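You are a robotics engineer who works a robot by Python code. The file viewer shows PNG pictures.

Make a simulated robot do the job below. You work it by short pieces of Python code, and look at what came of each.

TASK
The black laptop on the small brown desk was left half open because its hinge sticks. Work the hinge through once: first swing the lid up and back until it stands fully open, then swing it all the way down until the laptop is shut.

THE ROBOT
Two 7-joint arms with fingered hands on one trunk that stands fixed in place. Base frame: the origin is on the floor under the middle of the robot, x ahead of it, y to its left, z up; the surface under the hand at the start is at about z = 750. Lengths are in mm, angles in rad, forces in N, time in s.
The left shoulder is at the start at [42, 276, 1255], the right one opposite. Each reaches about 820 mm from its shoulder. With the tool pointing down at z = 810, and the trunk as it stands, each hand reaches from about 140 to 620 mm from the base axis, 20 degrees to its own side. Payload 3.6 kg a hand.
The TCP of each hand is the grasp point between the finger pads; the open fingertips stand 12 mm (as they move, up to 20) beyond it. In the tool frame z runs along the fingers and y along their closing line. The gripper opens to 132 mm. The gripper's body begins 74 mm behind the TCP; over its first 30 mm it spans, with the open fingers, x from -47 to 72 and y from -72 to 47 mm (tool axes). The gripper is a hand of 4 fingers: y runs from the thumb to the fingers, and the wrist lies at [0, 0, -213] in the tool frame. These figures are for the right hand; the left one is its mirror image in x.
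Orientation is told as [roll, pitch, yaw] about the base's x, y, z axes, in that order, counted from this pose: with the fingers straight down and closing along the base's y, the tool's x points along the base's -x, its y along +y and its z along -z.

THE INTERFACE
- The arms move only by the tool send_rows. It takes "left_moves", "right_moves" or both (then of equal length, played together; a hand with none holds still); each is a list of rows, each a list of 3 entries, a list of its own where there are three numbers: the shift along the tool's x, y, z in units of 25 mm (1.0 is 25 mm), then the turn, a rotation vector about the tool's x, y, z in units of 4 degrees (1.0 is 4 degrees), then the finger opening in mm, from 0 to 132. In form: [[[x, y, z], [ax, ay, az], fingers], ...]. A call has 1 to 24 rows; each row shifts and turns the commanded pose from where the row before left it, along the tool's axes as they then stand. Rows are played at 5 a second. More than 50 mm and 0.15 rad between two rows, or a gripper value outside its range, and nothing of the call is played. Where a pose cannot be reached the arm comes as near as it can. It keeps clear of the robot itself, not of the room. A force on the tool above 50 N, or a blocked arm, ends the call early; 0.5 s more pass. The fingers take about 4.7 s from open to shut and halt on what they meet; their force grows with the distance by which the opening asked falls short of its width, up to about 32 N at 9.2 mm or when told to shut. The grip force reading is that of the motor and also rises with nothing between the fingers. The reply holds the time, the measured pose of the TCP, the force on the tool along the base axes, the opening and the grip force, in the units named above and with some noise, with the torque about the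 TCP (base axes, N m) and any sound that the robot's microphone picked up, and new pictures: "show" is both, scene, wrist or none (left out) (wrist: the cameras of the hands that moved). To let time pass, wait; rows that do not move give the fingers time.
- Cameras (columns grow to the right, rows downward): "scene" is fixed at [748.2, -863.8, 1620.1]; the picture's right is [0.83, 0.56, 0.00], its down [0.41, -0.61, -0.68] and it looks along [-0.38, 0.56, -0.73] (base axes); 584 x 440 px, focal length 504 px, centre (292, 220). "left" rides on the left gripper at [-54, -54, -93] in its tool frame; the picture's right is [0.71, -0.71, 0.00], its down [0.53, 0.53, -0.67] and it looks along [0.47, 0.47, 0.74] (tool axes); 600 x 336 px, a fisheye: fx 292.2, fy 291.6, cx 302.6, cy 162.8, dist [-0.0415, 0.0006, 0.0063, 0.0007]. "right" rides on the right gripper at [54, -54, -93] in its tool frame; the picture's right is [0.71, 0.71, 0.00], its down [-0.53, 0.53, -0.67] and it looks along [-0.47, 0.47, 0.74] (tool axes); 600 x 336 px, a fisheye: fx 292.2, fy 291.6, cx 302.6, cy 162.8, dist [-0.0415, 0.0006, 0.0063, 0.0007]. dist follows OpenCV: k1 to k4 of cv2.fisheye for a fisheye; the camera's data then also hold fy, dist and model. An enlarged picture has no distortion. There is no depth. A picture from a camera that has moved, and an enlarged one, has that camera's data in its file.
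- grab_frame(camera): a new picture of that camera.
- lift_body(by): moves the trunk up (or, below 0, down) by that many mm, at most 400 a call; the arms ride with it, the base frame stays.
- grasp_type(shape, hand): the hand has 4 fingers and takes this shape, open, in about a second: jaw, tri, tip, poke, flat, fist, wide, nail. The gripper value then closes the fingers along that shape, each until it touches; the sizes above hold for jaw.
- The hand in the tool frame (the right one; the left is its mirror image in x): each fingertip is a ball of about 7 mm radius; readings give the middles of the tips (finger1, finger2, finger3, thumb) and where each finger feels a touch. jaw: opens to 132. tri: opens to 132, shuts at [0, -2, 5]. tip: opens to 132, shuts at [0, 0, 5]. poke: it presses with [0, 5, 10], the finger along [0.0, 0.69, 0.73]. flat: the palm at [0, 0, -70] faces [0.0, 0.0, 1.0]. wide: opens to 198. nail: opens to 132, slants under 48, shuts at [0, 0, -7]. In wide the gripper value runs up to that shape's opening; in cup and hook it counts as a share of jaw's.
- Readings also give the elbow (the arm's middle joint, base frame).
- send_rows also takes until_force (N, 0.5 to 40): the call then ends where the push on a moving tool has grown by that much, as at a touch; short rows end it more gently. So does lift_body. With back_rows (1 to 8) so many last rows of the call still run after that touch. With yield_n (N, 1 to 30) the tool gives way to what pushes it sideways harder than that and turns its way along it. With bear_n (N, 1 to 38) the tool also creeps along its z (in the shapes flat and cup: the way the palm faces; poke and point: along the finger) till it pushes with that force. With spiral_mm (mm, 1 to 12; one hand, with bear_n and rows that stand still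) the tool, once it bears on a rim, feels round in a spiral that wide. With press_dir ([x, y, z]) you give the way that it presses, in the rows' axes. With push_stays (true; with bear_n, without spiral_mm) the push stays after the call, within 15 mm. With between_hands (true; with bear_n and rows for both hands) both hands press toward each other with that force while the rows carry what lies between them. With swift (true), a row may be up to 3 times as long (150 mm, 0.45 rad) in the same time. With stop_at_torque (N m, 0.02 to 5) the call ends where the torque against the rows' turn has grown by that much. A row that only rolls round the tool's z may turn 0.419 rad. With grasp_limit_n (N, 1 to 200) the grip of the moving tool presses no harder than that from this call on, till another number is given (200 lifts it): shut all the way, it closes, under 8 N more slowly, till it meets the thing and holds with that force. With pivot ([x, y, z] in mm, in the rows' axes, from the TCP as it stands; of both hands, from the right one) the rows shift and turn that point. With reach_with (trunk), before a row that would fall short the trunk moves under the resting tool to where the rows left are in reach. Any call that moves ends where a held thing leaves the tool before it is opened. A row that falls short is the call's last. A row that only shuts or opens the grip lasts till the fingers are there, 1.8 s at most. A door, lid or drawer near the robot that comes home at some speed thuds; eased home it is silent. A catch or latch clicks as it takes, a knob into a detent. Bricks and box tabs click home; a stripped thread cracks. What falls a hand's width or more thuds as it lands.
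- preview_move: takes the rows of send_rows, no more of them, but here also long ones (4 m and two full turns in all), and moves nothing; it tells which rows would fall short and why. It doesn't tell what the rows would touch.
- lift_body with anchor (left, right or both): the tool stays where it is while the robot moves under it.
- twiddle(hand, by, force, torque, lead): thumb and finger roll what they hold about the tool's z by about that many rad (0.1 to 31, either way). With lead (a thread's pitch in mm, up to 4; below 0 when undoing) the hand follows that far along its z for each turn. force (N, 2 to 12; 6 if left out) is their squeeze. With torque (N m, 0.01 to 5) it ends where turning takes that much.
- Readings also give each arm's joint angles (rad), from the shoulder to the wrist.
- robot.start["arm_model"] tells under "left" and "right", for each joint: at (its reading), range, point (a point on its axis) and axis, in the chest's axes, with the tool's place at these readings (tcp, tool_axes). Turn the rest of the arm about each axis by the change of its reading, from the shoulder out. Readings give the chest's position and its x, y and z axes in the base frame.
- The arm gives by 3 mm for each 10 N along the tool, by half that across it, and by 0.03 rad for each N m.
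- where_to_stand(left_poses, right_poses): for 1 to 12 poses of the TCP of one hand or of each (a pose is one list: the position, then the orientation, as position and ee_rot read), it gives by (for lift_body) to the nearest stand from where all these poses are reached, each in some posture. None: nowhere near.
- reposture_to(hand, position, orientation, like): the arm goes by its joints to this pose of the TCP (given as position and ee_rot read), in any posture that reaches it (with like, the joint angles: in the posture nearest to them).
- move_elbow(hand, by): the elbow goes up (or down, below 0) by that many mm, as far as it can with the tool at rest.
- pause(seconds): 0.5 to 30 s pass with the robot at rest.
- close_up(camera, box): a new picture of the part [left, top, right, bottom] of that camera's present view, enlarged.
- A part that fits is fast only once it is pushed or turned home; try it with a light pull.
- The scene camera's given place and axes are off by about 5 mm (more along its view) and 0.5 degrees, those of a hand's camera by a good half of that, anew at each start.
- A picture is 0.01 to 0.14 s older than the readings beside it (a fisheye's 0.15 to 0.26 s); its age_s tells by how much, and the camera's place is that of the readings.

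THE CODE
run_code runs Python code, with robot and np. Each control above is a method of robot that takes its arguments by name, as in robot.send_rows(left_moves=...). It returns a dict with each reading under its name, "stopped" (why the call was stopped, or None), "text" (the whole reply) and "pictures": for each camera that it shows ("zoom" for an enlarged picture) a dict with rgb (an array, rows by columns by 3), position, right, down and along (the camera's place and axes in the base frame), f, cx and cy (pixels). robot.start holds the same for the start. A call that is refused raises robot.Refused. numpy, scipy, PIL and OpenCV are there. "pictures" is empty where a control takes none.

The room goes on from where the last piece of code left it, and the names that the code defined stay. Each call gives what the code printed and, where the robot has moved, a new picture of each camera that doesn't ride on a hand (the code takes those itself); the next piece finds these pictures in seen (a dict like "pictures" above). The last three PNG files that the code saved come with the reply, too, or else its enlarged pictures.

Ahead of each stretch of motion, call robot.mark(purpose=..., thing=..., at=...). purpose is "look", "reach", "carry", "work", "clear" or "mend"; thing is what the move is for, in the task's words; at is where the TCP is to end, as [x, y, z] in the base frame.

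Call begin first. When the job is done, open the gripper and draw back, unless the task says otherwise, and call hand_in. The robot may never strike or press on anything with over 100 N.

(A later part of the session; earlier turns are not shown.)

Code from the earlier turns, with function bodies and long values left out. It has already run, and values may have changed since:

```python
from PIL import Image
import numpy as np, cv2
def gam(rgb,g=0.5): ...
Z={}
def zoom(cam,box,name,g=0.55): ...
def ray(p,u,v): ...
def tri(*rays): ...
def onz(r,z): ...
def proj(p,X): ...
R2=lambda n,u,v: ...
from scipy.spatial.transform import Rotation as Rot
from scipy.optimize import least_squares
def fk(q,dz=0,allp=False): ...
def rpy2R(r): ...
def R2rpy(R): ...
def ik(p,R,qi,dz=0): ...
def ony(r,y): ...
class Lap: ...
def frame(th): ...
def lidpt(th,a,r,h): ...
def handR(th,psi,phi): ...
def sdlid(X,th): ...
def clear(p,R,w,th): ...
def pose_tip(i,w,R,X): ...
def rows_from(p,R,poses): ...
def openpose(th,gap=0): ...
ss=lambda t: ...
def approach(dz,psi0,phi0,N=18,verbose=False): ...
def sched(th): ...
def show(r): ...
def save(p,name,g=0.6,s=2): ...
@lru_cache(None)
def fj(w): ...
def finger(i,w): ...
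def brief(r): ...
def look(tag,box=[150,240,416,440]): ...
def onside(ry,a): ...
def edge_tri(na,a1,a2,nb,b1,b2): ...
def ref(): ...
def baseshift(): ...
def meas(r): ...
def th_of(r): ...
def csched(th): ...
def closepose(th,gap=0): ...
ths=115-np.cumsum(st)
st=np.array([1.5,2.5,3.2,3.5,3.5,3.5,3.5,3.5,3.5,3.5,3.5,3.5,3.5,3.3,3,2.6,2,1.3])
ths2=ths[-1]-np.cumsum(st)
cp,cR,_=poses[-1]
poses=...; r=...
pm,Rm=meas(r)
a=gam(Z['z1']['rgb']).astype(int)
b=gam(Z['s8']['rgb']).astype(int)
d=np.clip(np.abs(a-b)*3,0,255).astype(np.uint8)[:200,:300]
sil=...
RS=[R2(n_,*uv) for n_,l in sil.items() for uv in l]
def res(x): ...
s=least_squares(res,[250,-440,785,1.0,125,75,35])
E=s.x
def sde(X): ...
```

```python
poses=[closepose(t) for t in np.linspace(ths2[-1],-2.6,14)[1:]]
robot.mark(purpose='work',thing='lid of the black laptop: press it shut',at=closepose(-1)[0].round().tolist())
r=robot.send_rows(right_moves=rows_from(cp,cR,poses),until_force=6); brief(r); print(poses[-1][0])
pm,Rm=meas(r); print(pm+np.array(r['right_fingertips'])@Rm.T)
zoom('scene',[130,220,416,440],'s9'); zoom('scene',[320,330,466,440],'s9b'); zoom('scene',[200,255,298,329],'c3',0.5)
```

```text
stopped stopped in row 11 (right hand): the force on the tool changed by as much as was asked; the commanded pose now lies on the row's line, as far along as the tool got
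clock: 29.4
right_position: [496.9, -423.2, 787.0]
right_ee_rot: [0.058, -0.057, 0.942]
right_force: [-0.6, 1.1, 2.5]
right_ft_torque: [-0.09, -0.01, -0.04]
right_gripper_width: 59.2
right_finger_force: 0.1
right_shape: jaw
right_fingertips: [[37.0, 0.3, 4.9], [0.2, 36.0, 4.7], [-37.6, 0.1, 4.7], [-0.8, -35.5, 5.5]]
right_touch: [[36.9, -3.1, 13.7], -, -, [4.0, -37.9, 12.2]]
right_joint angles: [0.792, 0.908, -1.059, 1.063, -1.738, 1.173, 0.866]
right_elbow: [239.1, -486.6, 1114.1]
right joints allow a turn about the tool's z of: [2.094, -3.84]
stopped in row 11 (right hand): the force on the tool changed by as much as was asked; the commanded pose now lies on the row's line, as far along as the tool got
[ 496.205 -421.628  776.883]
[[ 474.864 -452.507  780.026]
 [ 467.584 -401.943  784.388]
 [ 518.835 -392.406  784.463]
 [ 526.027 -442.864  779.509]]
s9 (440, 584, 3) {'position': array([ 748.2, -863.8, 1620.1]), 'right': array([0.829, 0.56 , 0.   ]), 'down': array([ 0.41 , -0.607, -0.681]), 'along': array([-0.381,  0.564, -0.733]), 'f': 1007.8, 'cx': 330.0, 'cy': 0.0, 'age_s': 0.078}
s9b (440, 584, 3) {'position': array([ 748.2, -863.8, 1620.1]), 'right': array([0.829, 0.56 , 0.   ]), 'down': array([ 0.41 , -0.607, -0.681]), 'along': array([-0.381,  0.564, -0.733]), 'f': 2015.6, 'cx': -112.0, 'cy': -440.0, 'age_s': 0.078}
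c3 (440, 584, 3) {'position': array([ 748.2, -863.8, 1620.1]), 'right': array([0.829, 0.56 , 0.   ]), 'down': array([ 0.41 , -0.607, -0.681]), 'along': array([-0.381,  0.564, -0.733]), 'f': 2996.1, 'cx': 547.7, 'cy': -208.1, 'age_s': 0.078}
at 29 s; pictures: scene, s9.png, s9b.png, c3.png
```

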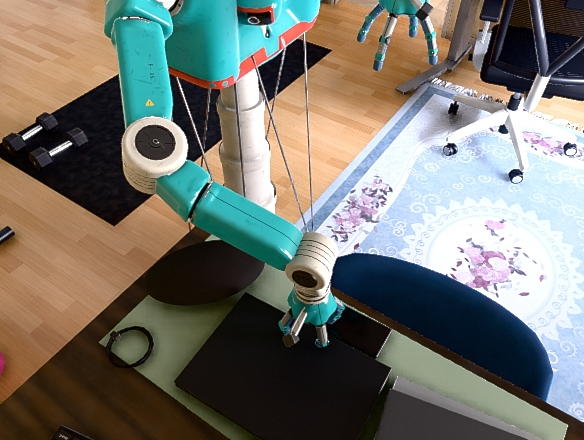

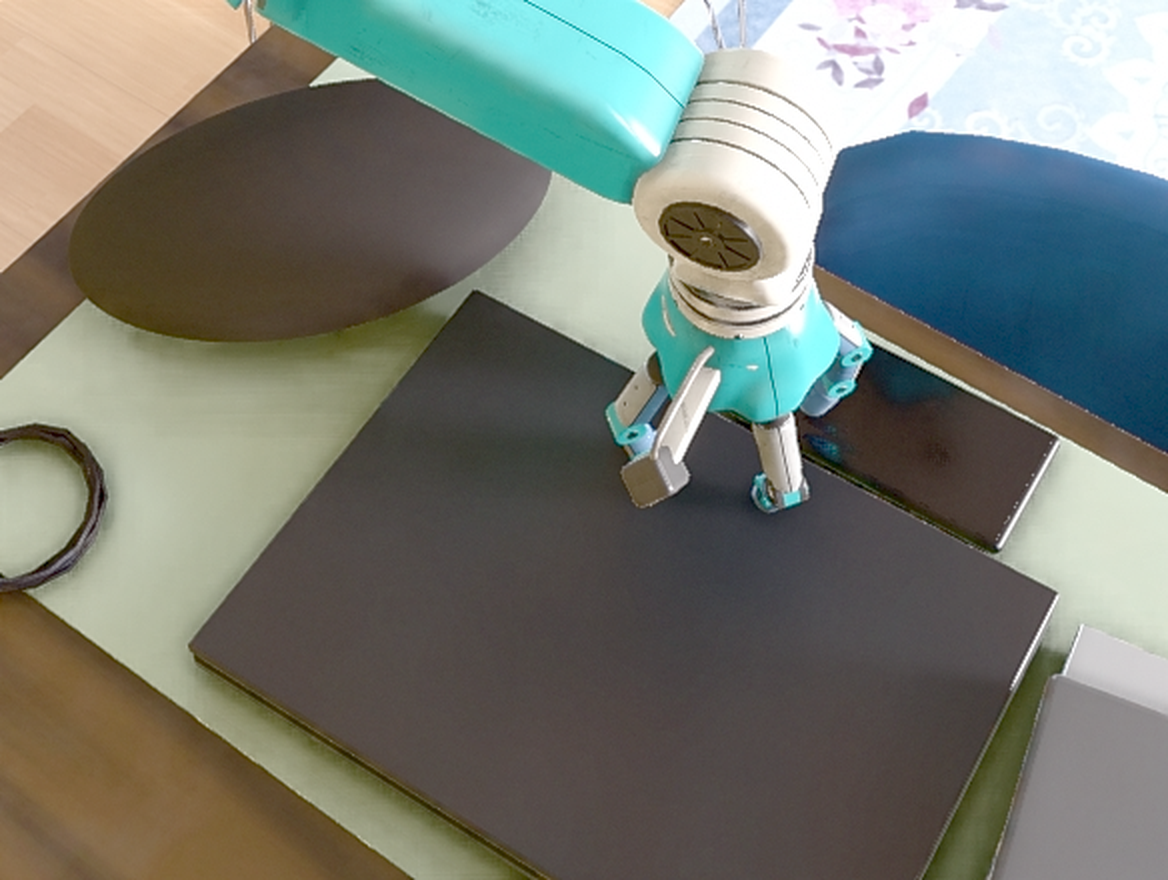

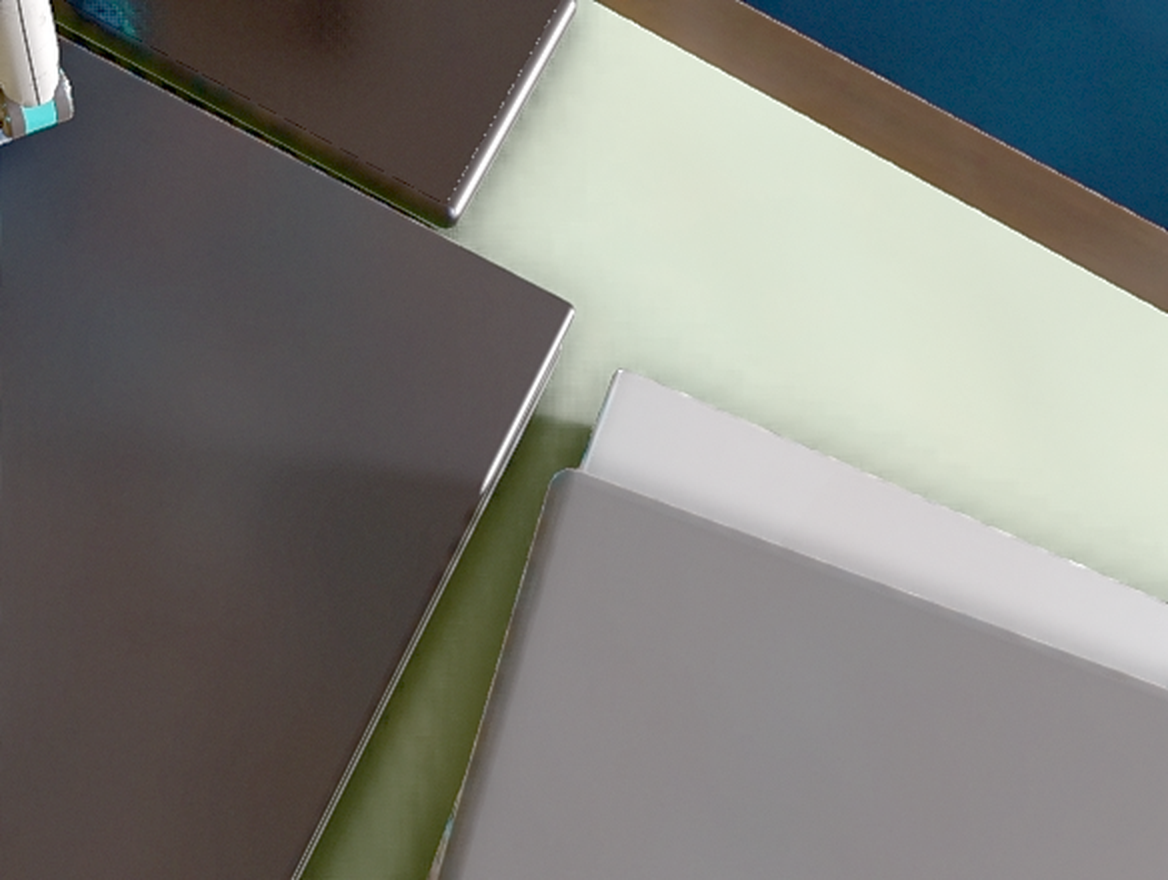

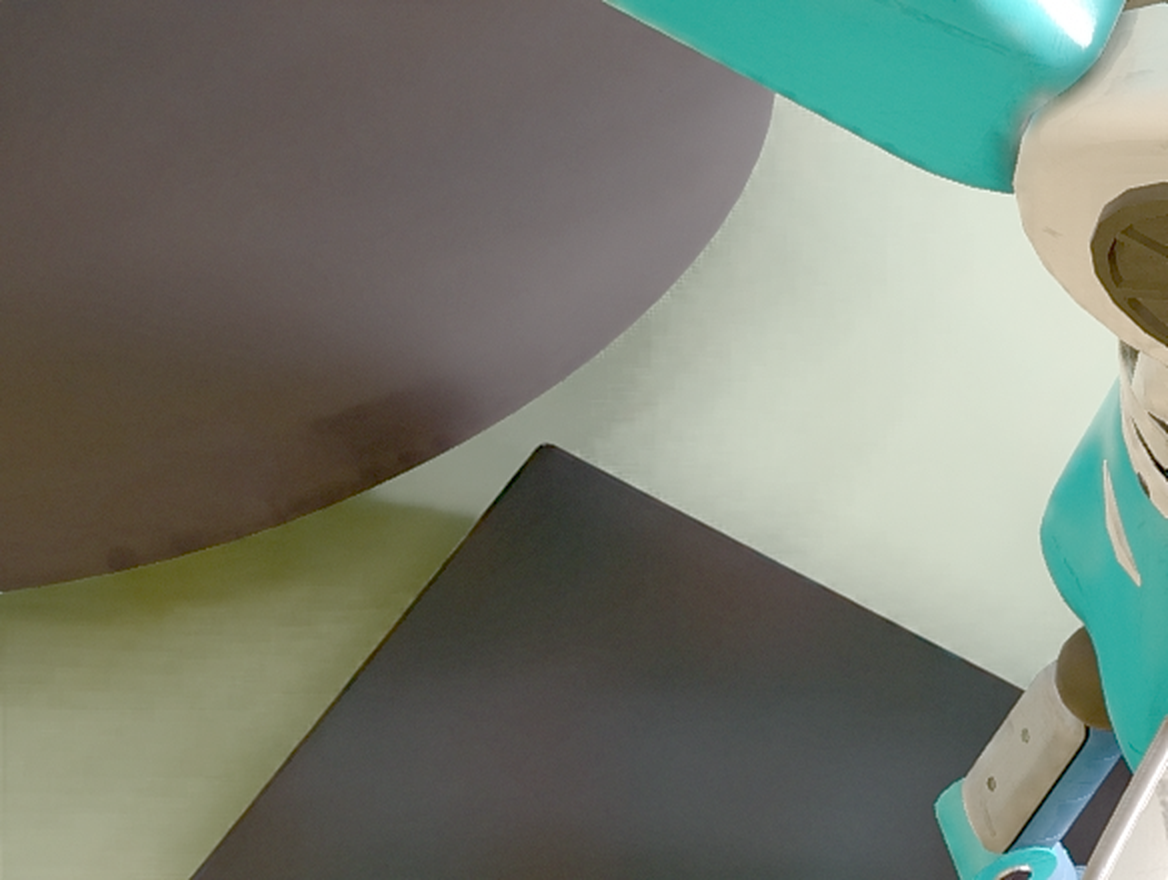

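```python
zoom('right',[420,0,600,220],'c4',0.5)
zoom('right',[0,0,180,220],'c5',0.5)
zoom('scene',[150,350,248,424],'c6',0.5)
for n_,uv in [('s9',(189,647)),('c3',(543,443)),('s9b',(574,308)),('s9b',(291,878))]: print(onz(R2(n_,*uv),772))
for n_,uv in [('s4',(620,372)),('s4',(410,633)),('s4',(1131,638)),('s4',(1010,878))]: print('base',onz(R2(n_,*uv),762))
```

```text
c4 (600, 600, 3) {'position': array([ 510.4, -506.4,  873.3]), 'right': array([-0.988, -0.157,  0.003]), 'down': array([-0.106,  0.679,  0.726]), 'along': array([-0.116,  0.717, -0.688]), 'f': 240.5, 'cx': 84.1, 'cy': 515.6, 'age_s': 0.249}
c5 (600, 600, 3) {'position': array([ 510.4, -506.4,  873.3]), 'right': array([-0.988, -0.157,  0.003]), 'down': array([-0.106,  0.679,  0.726]), 'along': array([-0.116,  0.717, -0.688]), 'f': 239.5, 'cx': 513.5, 'cy': 513.5, 'age_s': 0.249}
c6 (440, 584, 3) {'position': array([ 748.2, -863.8, 1620.1]), 'right': array([0.829, 0.56 , 0.   ]), 'down': array([ 0.41 , -0.607, -0.681]), 'along': array([-0.381,  0.564, -0.733]), 'f': 2996.1, 'cx': 845.0, 'cy': -773.0, 'age_s': 0.078}
[ 353.216 -651.188  772.   ]
[ 341.096 -429.173  772.   ]
[ 660.928 -413.079  772.   ]
[ 668.919 -558.315  772.   ]
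base [ 341.943 -432.688  762.   ]
base [ 350.729 -620.549  762.   ]
base [ 659.284 -415.5    762.   ]
base [ 666.323 -555.211  762.   ]
at 29 s; pictures: c4.png, c5.png, c6.png
```

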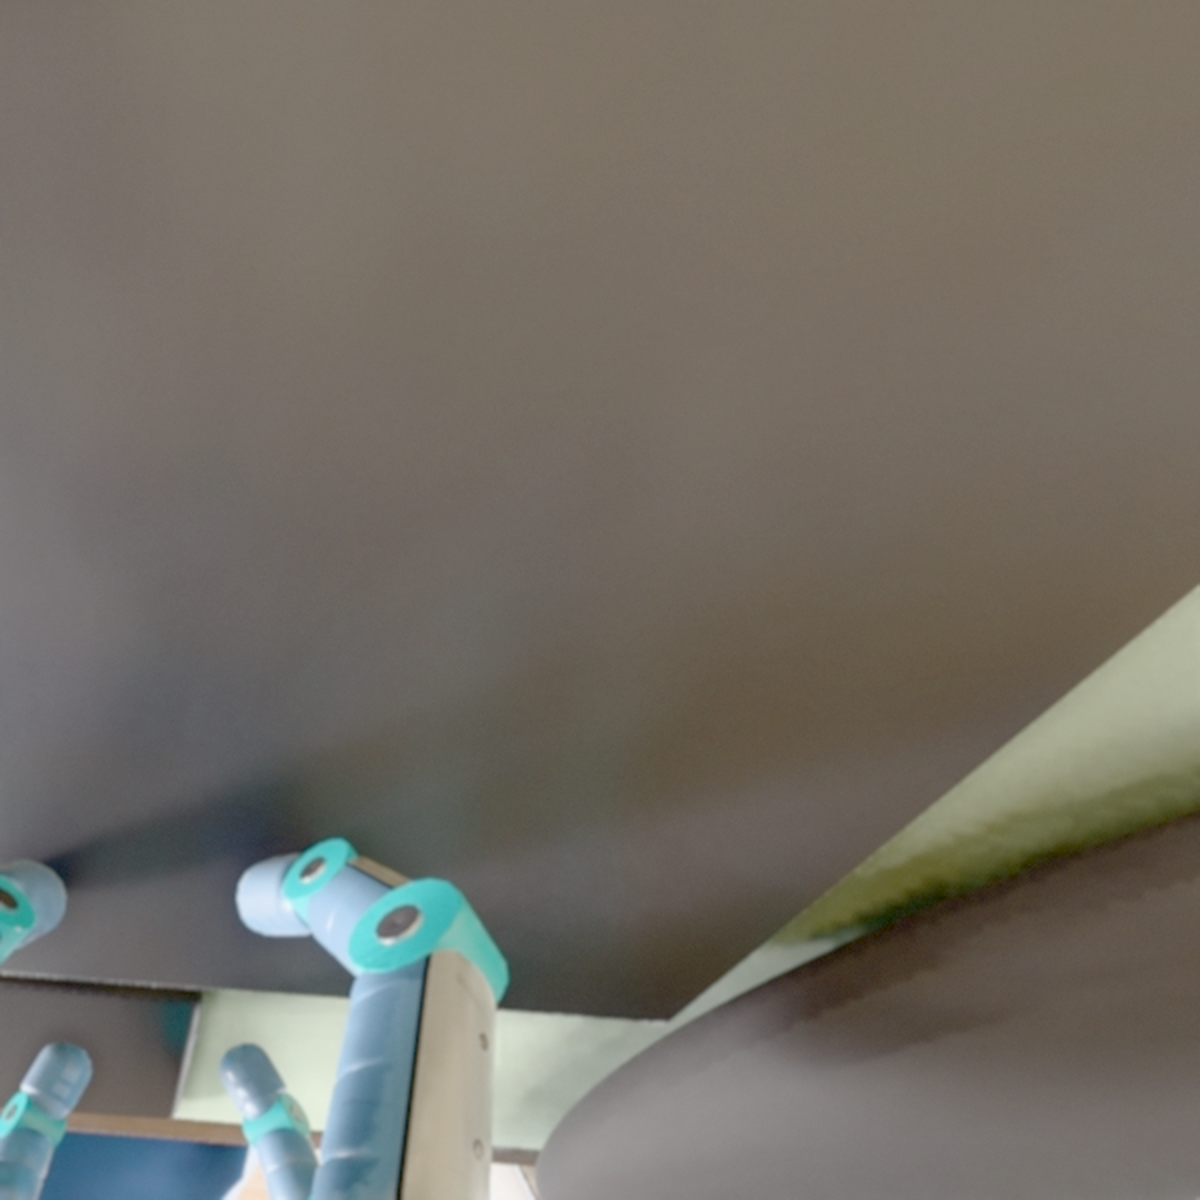

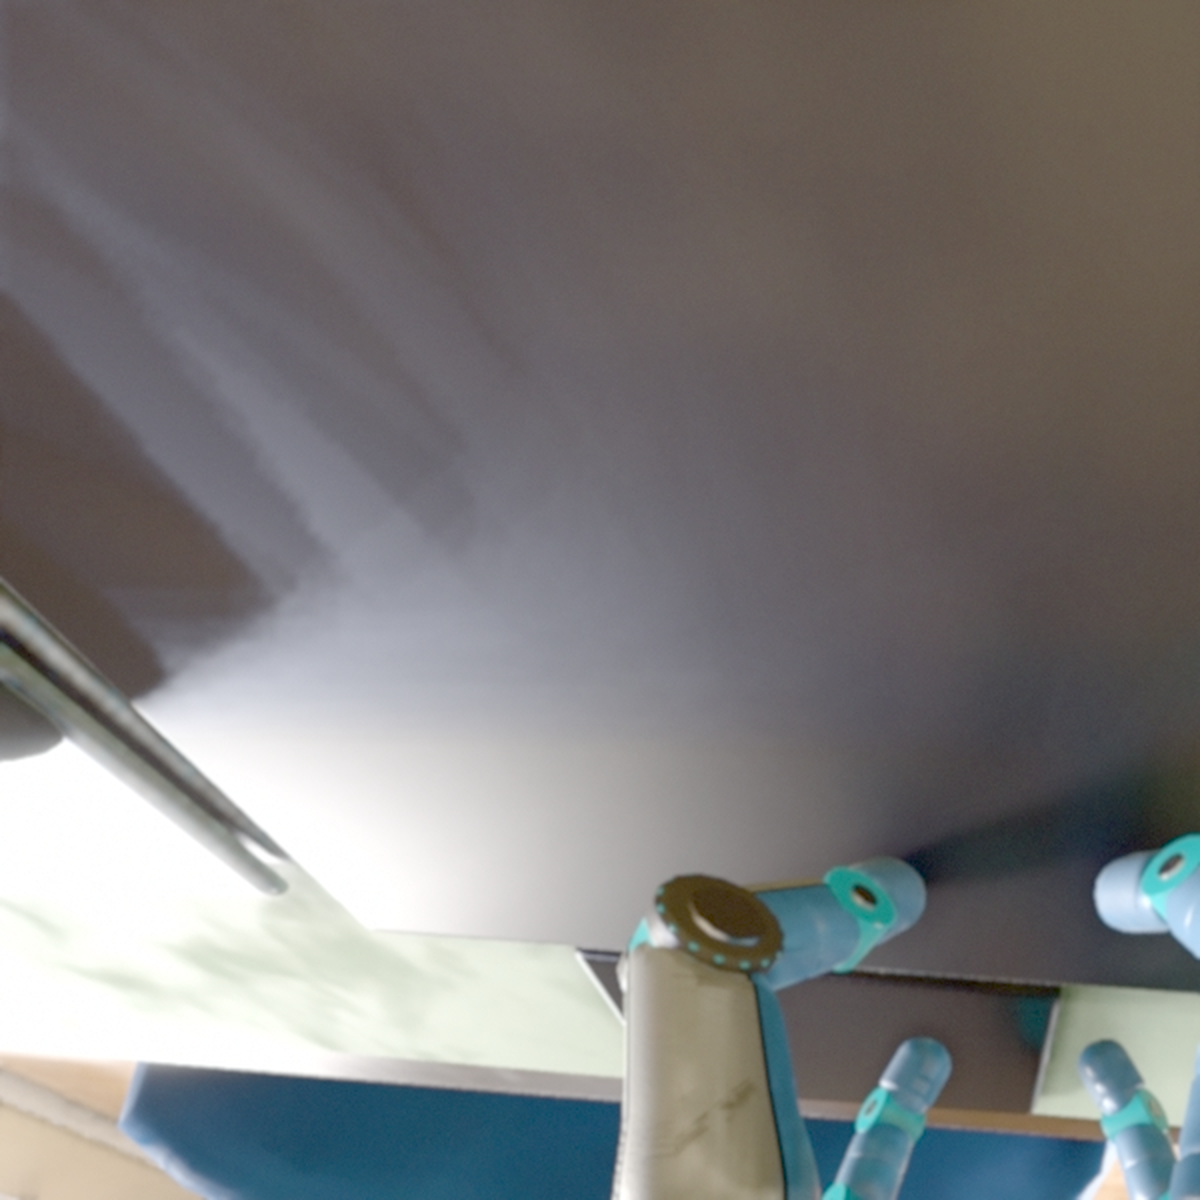

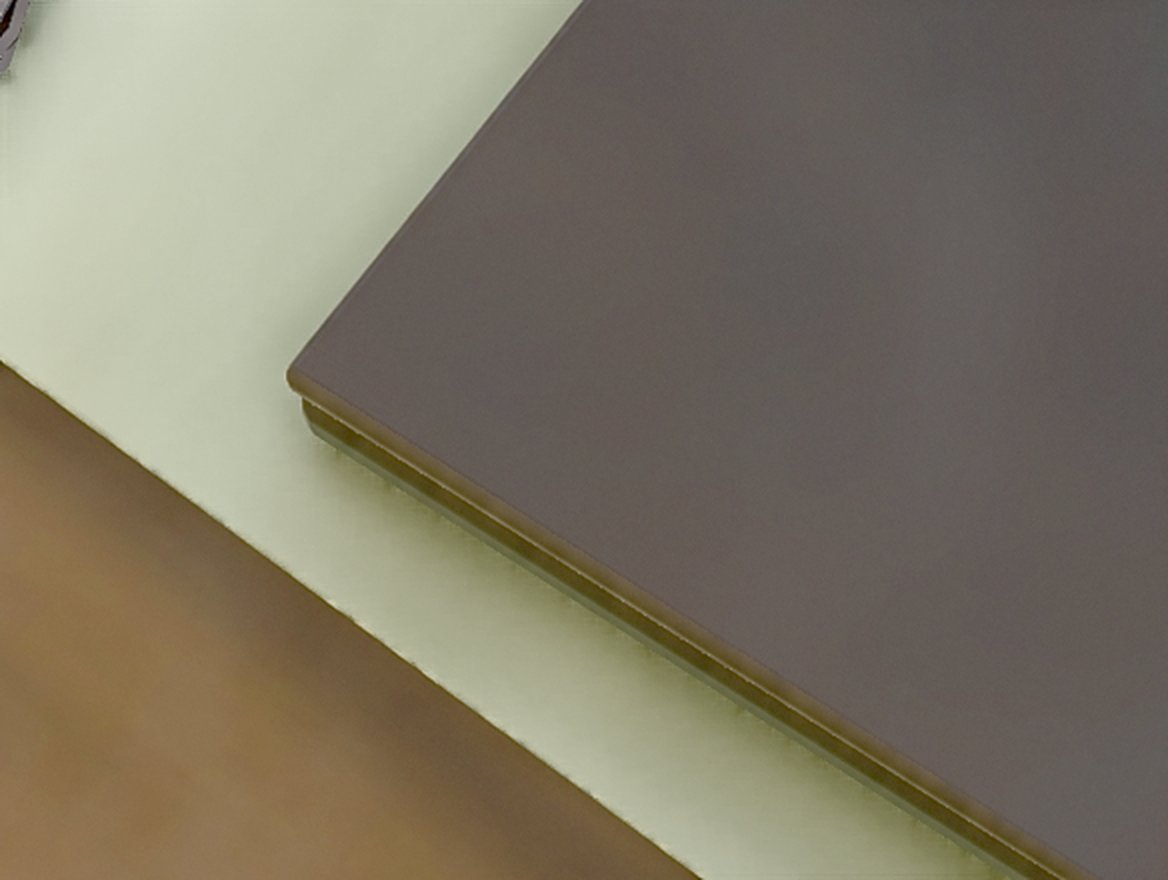

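```python
cp,cR=meas(r); pe=cp+np.array([-70,0,190]); B=[cp,cp+[0,0,90],pe]
N=14; poses=[]
for k in range(1,N+1):
    t=ss(k/N); poses.append(((1-t)**2*B[0]+2*t*(1-t)*B[1]+t*t*B[2],cR,min(132,60+6*max(0,k-1))))
robot.mark(purpose='clear',thing='black laptop',at=pe.round().tolist())
r=robot.send_rows(right_moves=rows_from(cp,cR,poses)); brief(r)
zoom('scene',[320,330,466,440],'f1'); zoom('scene',[70,200,400,440],'f2')
save(robot.grab_frame(camera='right')['pictures']['right'],'f3')
```

```text
stopped None
clock: 32.6
right_position: [426.2, -425.4, 976.0]
right_ee_rot: [0.064, -0.059, 0.94]
right_force: [-0.2, 0.2, 0.0]
right_ft_torque: [0.0, -0.02, -0.02]
right_gripper_width: 131.8
right_finger_force: 0.0
right_shape: jaw
right_fingertips: [[72.6, 0.0, 6.0], [0.1, 72.7, 4.9], [-73.2, 0.2, 4.5], [-0.3, -72.9, 5.3]]
right_joint angles: [0.827, 1.393, -0.911, 1.756, -1.55, 1.412, 1.154]
right_elbow: [169.5, -562.8, 1223.2]
right joints allow a turn about the tool's z of: [1.745, -4.014]
f1 (440, 584, 3) {'position': array([ 748.2, -863.8, 1620.1]), 'right': array([0.829, 0.56 , 0.   ]), 'down': array([ 0.41 , -0.607, -0.681]), 'along': array([-0.381,  0.564, -0.733]), 'f': 2015.6, 'cx': -112.0, 'cy': -440.0, 'age_s': 0.1}
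f2 (440, 584, 3) {'position': array([ 748.2, -863.8, 1620.1]), 'right': array([0.829, 0.56 , 0.   ]), 'down': array([ 0.41 , -0.607, -0.681]), 'along': array([-0.381,  0.564, -0.733]), 'f': 891.7, 'cx': 392.9, 'cy': 50.7, 'age_s': 0.1}
at 33 s; pictures: scene, f1.png, f2.png, f3.png
```

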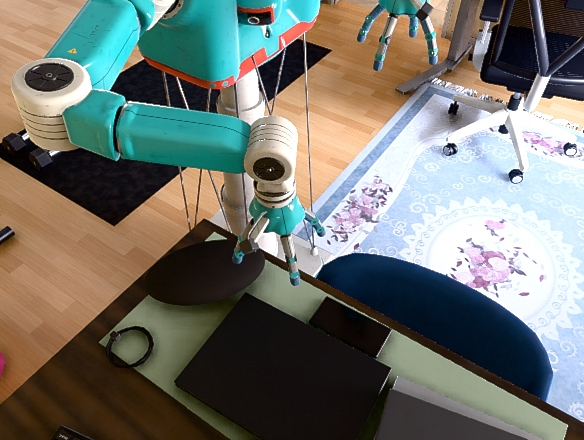

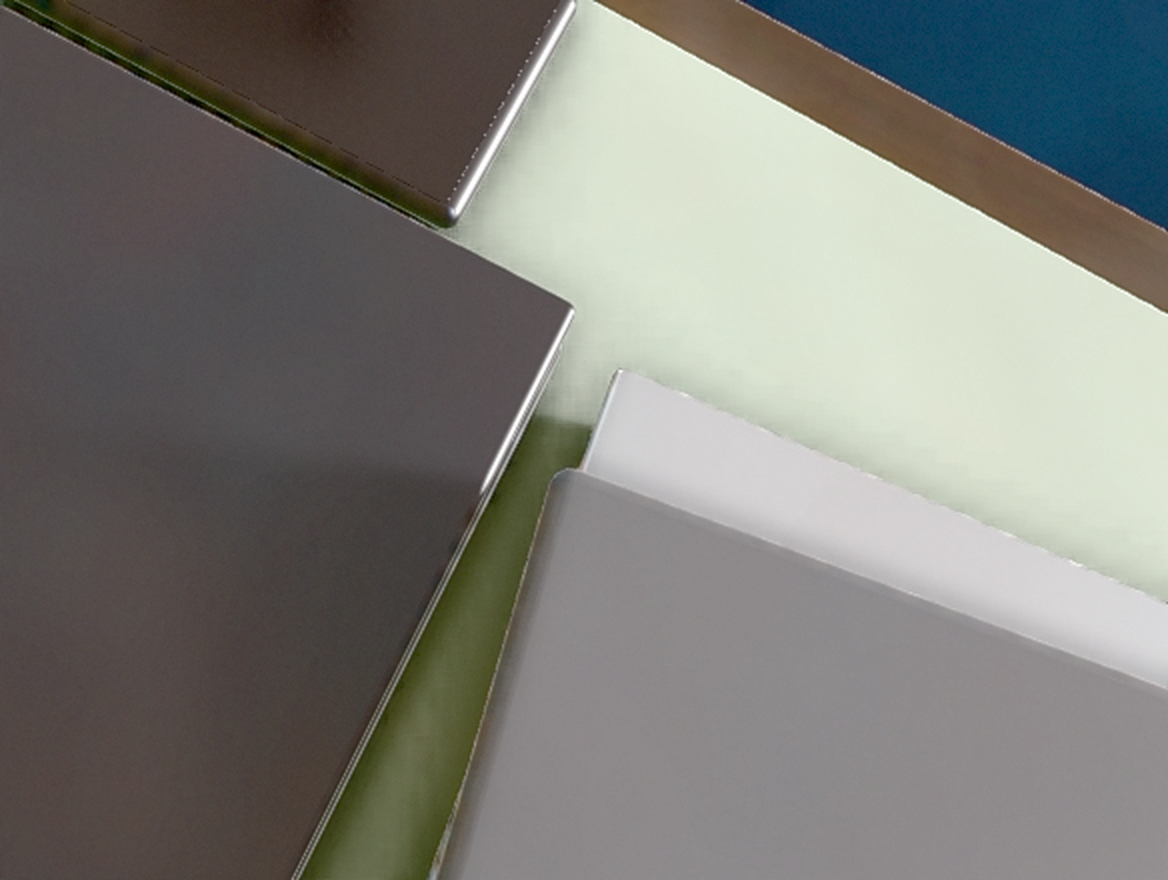

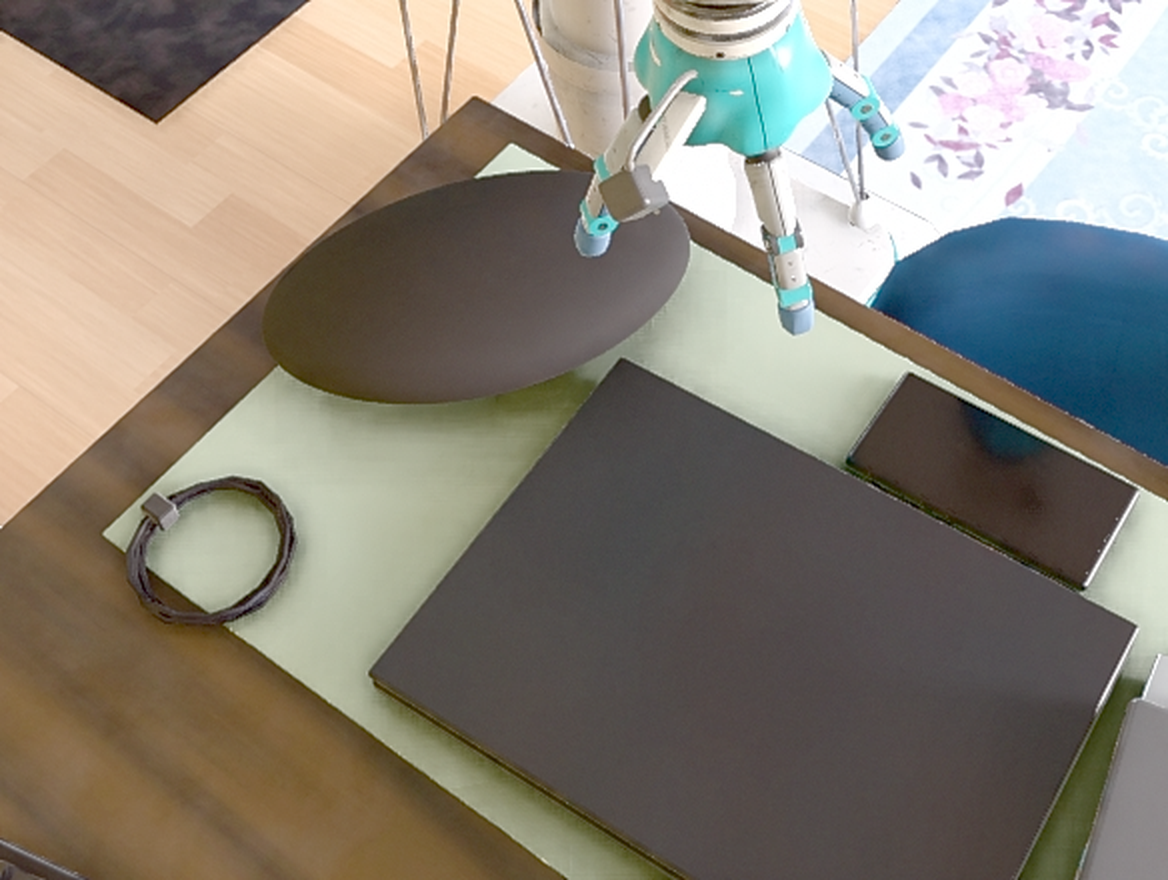

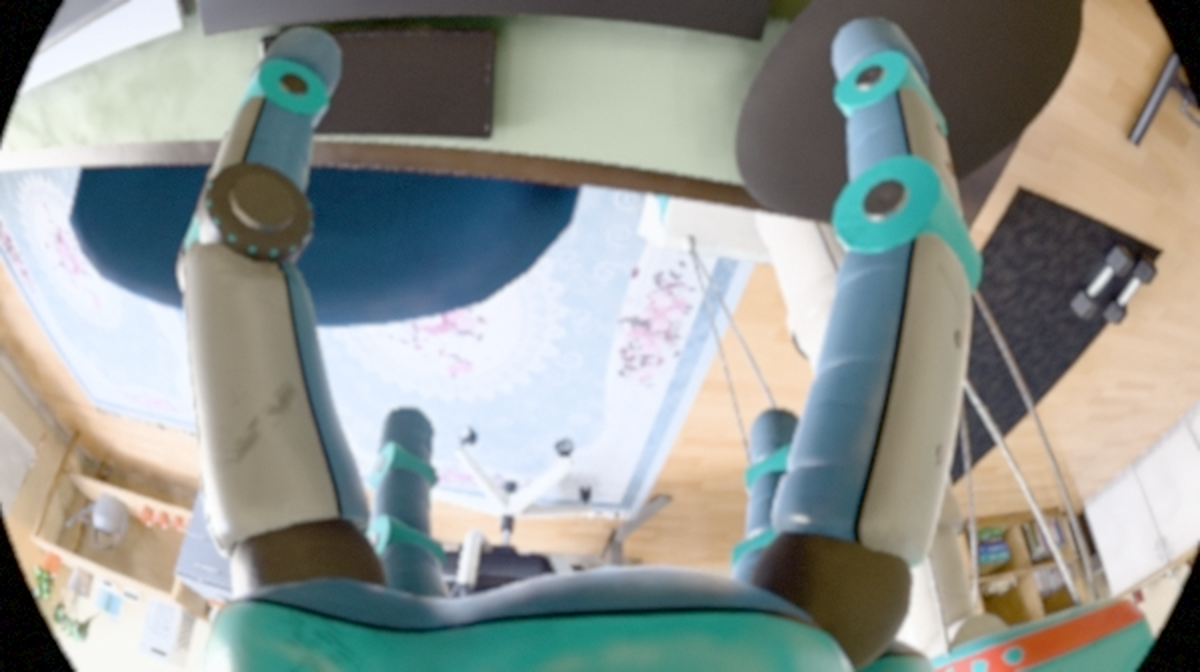

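Request:
hand_in()

```text
Handed in.
```

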